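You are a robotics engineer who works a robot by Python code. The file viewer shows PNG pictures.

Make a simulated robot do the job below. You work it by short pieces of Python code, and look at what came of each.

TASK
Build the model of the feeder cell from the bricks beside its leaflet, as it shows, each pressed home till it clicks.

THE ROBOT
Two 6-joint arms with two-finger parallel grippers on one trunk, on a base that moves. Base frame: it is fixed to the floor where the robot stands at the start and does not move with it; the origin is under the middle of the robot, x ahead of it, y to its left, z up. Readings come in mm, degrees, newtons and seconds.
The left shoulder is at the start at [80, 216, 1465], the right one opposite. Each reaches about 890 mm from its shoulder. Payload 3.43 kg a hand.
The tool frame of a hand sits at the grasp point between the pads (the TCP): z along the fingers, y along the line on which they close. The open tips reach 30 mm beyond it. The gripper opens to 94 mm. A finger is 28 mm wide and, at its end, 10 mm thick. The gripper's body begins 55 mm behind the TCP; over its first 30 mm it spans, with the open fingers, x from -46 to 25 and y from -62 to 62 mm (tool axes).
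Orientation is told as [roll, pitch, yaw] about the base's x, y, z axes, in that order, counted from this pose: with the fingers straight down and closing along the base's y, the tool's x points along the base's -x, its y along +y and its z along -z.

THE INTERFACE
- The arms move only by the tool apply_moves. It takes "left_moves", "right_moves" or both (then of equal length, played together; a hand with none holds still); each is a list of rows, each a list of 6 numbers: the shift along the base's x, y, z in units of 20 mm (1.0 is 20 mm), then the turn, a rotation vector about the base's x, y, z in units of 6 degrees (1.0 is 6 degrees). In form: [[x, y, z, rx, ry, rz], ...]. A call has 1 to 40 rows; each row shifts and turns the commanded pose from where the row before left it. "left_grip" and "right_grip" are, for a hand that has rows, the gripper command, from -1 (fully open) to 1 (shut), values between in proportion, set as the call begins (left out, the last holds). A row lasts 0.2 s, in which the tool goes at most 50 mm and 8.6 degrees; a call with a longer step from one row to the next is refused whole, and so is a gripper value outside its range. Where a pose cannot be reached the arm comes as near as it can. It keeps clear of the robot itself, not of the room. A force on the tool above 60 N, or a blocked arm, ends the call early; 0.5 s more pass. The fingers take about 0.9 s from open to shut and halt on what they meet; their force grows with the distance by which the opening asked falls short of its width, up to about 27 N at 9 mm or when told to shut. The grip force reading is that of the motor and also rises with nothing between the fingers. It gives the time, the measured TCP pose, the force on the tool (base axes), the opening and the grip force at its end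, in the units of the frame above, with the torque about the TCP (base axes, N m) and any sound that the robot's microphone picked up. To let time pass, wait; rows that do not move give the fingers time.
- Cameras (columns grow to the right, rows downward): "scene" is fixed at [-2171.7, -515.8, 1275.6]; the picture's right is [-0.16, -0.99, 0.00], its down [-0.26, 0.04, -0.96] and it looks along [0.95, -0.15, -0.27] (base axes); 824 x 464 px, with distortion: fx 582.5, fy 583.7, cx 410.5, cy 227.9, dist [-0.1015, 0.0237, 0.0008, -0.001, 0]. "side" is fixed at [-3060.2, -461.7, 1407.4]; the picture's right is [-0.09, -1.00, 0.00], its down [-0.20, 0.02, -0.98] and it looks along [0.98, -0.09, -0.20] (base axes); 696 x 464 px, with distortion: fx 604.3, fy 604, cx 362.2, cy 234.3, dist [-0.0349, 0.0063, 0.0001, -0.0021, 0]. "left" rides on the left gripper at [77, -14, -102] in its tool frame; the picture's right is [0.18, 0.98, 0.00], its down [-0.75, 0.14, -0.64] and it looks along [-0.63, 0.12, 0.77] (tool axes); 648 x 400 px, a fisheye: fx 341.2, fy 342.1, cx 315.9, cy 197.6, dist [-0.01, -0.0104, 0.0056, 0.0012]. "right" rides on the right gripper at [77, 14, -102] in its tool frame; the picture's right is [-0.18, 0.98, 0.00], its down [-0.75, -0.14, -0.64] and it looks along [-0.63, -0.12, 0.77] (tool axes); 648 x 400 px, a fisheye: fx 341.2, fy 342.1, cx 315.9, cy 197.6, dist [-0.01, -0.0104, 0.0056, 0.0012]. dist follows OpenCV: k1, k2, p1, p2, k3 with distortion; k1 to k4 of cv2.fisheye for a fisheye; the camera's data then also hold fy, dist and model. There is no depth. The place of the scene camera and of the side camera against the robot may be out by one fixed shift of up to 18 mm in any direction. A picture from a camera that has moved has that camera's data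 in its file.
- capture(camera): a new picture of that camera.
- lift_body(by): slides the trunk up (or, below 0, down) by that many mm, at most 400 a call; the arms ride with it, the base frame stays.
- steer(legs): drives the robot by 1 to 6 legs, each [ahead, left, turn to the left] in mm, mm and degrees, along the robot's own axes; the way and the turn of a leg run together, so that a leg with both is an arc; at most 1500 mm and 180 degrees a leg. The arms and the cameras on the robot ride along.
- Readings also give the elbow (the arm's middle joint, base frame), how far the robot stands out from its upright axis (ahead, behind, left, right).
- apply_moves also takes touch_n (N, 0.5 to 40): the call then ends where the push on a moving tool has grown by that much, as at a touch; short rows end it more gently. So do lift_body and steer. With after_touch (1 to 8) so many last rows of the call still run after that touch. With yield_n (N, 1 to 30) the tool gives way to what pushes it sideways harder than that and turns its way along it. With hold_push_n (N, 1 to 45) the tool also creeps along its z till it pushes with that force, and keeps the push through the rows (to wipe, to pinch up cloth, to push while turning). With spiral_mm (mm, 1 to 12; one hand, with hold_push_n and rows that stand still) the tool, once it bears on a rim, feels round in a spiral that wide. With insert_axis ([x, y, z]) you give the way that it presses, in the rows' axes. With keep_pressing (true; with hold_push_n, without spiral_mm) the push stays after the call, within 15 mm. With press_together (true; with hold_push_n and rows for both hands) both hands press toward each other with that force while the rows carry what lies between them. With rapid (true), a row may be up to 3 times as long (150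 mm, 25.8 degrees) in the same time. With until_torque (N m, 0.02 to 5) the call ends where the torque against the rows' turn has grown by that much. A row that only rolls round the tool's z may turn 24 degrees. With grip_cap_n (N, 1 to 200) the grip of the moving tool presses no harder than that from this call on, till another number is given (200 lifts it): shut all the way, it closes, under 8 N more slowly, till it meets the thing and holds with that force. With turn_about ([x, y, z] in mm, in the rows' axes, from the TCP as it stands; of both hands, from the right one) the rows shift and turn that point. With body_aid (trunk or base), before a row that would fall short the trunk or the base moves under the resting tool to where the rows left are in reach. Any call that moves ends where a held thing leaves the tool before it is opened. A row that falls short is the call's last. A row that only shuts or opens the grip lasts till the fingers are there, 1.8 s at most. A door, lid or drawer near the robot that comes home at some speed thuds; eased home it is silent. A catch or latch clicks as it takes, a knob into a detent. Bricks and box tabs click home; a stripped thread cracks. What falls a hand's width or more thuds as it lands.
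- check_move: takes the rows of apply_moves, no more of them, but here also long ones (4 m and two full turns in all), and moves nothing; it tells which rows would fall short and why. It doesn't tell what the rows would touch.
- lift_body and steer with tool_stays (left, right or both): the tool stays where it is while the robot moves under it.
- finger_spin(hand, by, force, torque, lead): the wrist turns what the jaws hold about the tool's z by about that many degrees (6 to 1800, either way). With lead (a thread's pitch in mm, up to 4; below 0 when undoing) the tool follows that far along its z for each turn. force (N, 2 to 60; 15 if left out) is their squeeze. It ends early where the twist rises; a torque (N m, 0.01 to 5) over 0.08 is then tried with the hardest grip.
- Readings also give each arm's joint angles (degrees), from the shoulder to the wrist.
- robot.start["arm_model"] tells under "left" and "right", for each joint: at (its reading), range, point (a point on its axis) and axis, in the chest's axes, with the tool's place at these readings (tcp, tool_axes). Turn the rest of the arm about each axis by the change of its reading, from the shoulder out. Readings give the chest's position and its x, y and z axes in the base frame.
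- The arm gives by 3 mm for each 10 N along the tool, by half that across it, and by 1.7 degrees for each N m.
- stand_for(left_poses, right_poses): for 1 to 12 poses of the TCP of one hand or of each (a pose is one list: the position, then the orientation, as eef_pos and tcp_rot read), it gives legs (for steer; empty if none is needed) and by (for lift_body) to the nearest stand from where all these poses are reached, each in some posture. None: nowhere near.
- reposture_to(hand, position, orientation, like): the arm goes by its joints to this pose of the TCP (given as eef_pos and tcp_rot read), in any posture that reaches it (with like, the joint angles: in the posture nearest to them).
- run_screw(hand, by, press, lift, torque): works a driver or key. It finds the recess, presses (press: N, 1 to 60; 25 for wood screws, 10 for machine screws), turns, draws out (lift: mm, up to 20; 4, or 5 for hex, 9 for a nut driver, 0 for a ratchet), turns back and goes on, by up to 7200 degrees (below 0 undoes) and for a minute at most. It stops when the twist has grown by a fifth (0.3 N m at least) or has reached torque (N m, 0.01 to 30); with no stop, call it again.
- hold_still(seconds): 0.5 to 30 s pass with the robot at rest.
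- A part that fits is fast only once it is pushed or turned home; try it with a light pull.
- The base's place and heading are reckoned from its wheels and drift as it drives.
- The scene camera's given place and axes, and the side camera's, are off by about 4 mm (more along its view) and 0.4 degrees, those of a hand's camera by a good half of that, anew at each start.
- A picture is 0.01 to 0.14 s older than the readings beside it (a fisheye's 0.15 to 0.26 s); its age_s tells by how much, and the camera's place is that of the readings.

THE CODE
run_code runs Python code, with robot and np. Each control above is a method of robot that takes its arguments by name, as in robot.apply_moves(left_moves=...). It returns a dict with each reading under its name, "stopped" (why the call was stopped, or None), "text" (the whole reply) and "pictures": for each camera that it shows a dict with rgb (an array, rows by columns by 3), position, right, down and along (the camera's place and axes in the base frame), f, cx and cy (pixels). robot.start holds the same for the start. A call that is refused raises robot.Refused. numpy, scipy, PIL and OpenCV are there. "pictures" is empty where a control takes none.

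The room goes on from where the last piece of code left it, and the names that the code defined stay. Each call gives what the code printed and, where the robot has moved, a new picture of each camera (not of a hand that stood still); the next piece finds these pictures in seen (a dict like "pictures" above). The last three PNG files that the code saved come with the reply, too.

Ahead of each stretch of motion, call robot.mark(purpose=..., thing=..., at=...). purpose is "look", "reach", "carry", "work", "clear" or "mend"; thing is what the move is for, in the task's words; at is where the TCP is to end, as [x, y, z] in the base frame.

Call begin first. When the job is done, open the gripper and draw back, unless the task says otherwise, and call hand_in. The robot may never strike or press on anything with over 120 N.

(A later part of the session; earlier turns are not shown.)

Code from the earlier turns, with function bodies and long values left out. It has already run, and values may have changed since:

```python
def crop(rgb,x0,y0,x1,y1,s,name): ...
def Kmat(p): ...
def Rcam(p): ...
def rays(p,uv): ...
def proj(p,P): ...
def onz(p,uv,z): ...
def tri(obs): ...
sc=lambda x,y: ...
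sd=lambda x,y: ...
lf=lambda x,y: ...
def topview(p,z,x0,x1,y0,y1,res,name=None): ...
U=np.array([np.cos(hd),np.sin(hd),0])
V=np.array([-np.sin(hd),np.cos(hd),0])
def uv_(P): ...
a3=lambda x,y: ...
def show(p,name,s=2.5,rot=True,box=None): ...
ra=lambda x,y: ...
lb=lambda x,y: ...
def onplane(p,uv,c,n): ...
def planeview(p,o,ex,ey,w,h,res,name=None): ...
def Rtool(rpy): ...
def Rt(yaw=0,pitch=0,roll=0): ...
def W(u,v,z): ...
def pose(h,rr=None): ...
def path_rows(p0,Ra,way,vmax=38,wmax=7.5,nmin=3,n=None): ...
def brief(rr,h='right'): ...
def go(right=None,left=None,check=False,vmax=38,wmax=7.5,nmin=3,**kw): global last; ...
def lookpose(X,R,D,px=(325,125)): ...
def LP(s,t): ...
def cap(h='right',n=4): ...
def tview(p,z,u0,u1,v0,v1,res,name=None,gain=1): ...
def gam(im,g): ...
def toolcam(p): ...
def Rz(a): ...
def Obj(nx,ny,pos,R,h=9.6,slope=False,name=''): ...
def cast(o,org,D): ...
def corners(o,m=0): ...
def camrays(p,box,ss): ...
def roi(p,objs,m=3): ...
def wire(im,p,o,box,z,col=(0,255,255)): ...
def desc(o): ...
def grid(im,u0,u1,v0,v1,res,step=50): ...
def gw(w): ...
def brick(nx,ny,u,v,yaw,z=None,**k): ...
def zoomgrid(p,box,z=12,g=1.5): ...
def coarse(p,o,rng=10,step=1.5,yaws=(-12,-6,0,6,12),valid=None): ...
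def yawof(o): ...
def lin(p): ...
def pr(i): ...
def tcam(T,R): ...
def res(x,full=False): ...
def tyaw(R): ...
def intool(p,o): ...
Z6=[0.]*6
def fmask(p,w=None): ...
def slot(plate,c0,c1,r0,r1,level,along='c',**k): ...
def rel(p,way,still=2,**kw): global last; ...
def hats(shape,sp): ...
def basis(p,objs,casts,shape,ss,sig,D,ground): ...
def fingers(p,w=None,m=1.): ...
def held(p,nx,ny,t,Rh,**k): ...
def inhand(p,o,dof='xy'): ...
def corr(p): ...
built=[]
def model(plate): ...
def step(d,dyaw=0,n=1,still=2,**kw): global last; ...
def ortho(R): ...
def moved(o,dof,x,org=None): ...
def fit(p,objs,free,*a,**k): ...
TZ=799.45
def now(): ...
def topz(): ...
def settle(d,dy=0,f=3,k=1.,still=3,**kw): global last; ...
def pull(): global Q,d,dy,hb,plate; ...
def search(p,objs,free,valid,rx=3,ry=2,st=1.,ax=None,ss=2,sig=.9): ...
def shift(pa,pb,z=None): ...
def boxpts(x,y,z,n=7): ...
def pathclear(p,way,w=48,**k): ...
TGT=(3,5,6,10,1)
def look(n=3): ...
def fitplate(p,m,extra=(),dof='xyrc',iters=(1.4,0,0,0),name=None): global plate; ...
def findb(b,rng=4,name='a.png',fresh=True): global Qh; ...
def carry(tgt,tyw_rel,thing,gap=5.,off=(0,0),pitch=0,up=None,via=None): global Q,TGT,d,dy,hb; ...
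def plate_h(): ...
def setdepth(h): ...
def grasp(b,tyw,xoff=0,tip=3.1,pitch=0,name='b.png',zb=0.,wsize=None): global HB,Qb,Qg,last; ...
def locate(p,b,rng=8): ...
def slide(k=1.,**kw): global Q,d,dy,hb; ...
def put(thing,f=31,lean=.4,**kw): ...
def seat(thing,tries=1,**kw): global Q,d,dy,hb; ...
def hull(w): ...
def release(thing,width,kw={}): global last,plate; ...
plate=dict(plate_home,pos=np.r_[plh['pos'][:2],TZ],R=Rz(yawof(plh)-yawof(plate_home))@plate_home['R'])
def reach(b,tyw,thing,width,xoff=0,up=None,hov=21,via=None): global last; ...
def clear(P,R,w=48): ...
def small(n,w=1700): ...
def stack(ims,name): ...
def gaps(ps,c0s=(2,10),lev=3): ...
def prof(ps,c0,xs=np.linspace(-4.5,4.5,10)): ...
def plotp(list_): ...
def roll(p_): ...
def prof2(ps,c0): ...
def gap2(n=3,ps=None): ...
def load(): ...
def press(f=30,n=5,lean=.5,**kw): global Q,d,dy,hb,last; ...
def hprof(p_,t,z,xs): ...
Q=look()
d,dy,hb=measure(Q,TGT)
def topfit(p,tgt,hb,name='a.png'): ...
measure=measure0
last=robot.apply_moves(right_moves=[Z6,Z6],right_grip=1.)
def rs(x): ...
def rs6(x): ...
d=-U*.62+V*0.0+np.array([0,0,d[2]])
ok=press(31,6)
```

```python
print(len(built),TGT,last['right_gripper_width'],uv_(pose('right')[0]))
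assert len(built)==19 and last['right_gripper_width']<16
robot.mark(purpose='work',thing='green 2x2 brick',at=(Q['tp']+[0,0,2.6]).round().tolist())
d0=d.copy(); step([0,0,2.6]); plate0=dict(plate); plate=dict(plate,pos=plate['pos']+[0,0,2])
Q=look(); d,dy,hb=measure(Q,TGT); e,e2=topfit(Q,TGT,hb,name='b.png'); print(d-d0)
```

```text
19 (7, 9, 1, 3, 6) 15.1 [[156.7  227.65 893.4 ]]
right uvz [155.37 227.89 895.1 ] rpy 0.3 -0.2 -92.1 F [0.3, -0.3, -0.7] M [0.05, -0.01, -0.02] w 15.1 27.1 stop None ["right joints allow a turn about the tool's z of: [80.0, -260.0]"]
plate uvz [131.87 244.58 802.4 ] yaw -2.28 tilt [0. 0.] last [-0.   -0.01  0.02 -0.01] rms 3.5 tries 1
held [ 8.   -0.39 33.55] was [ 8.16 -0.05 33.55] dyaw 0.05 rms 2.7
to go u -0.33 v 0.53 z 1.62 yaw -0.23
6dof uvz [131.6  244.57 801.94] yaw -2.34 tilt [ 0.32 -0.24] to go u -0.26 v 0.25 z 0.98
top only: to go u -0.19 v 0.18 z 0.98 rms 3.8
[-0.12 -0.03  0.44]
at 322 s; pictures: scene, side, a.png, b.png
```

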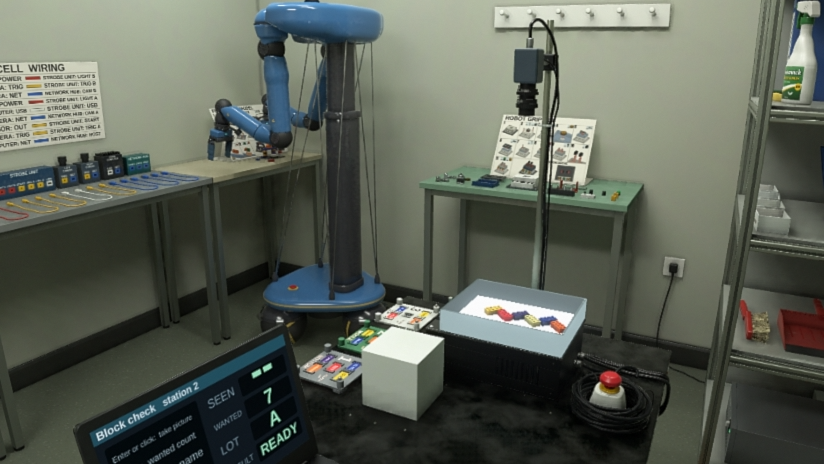

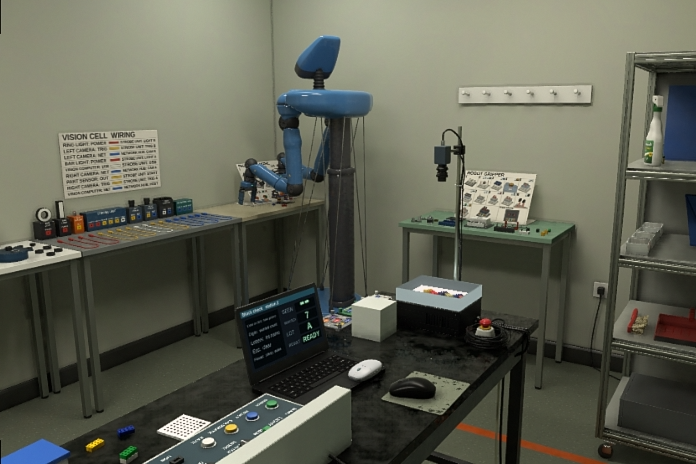

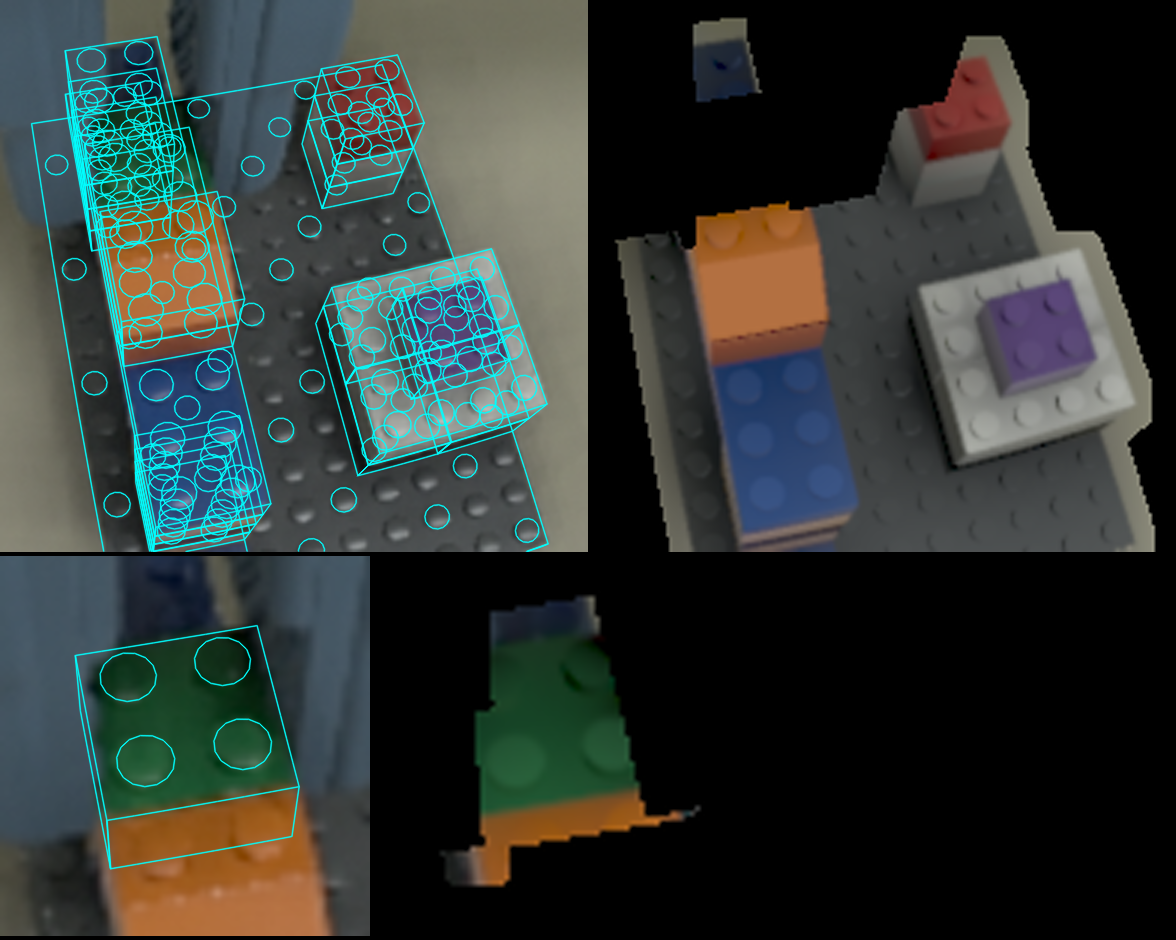

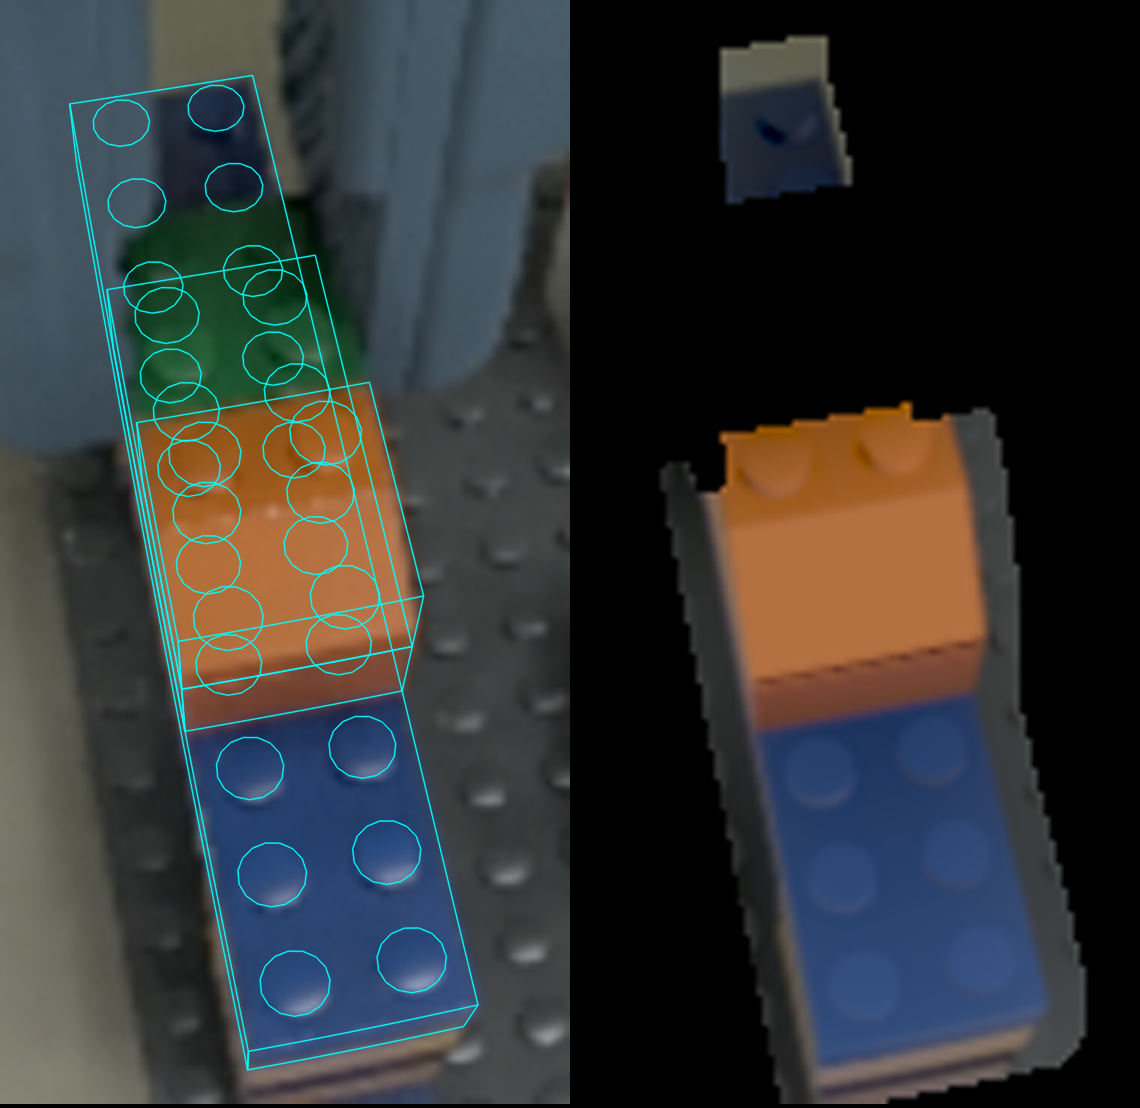

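```python
robot.mark(purpose='work',thing='green 2x2 brick',at=(Q['tp']-[0,0,2.6]).round().tolist())
step([0,0,-2.6],still=0)
built.append(tuple(TGT)+({},)); plate=dict(plate,pos=np.r_[plate['pos'][:2],TZ])
P=pose('right')[0]; print(clear(P,Q['tR'],94))
robot.mark(purpose='clear',thing='model of the feeder cell',at=(P+[0,0,120]).round().tolist())
last=robot.apply_moves(right_moves=[Z6],right_grip=-1.); brief(last)
assert last['right_gripper_width']>60
last=robot.lift_body(by=120); brief(last)
last=robot.hold_still(seconds=.5)
Q=look(); m=fmask(Q); ms=model(plate)
o,i=fit(Q,ms,list(range(len(ms))),'xyrc',valid=m,iters=(2.5,1.8,1.2,0,0,0),ss=2,name='',zoom=5); plate=o[0]; print(desc(plate),i['rms'])
stack([i['img']],'a.png')
```

```text
right uvz [156.13 229.37 892.9 ] rpy 0.3 -0.2 -92.1 F [0.1, 0.3, 1.8] M [-0.03, -0.01, -0.01] w 15.1 27.2 stop None ["right joints allow a turn about the tool's z of: [80.0, -260.0]"]
(20.54168480423522, 242.61784062112648)
right uvz [155.8  227.84 891.9 ] rpy 0.3 -0.2 -92.1 F [0.4, 0.0, -0.2] M [-0.01, 0.01, 0.01] w 94.1 0.0 stop None ["right joints allow a turn about the tool's z of: [80.0, -260.0]"]
right uvz [ 156.29  228.35 1013.  ] rpy 0.3 -0.2 -92.1 F [0.2, -0.1, -0.3] M [0.05, 0.0, 0.01] w 94.1 0.0 stop None []
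uvz [132.87 245.17 800.59] yaw -2.35 tilt [0. 0.] 3.0905490423835875
at 326 s; pictures: scene, right, left, side, a.png
```

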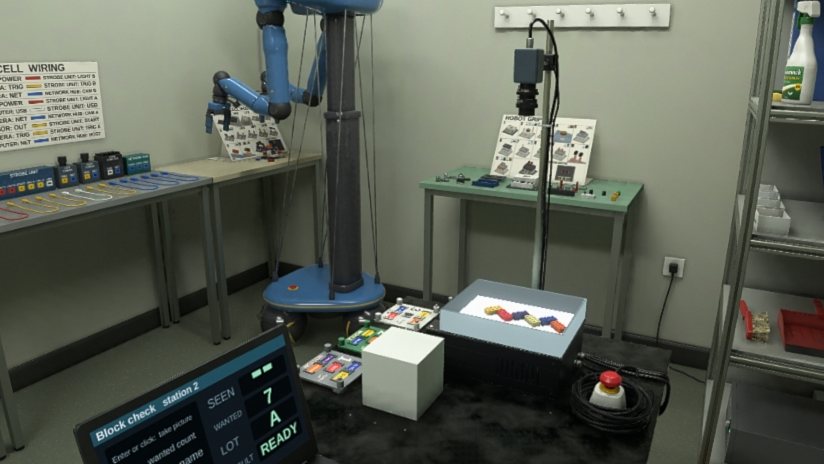

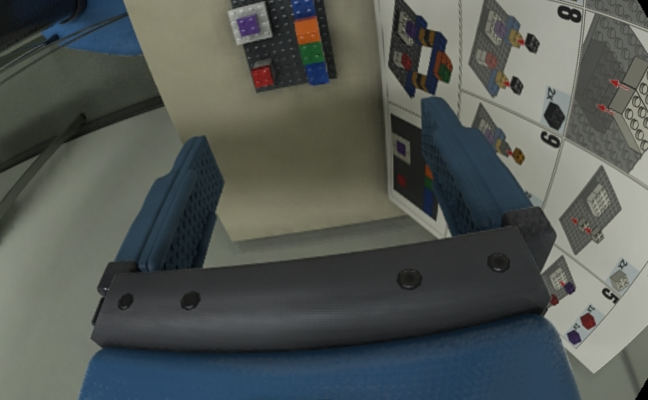

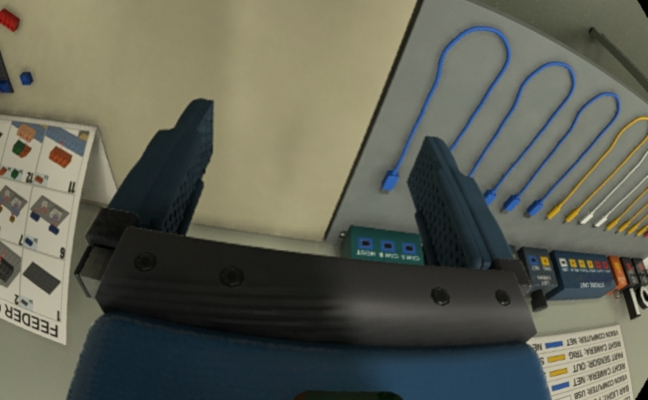

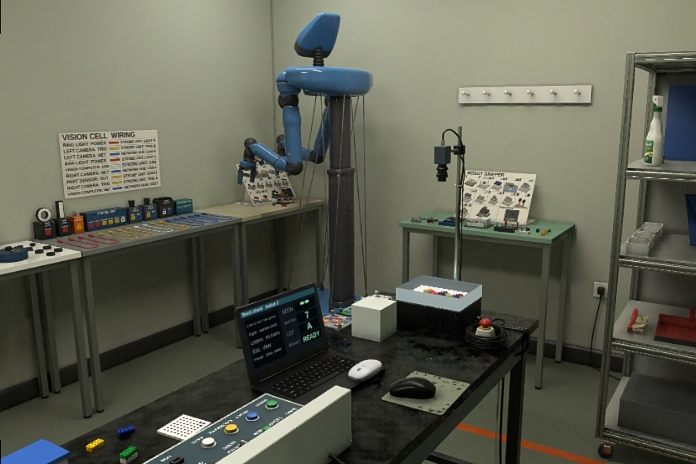

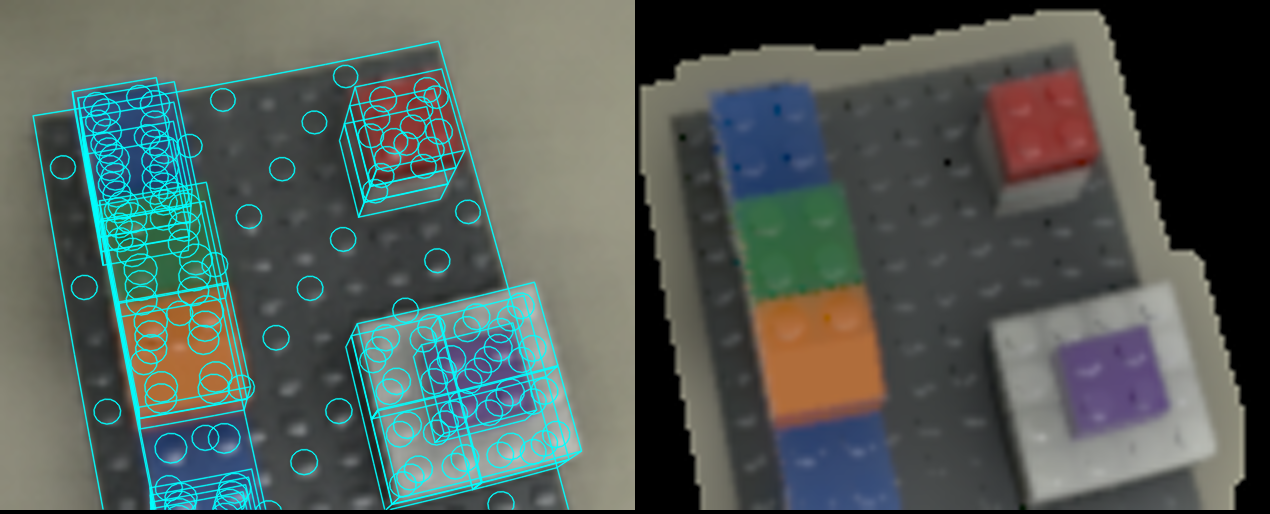

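Request:
hand_in()

```text
Handed in.
```

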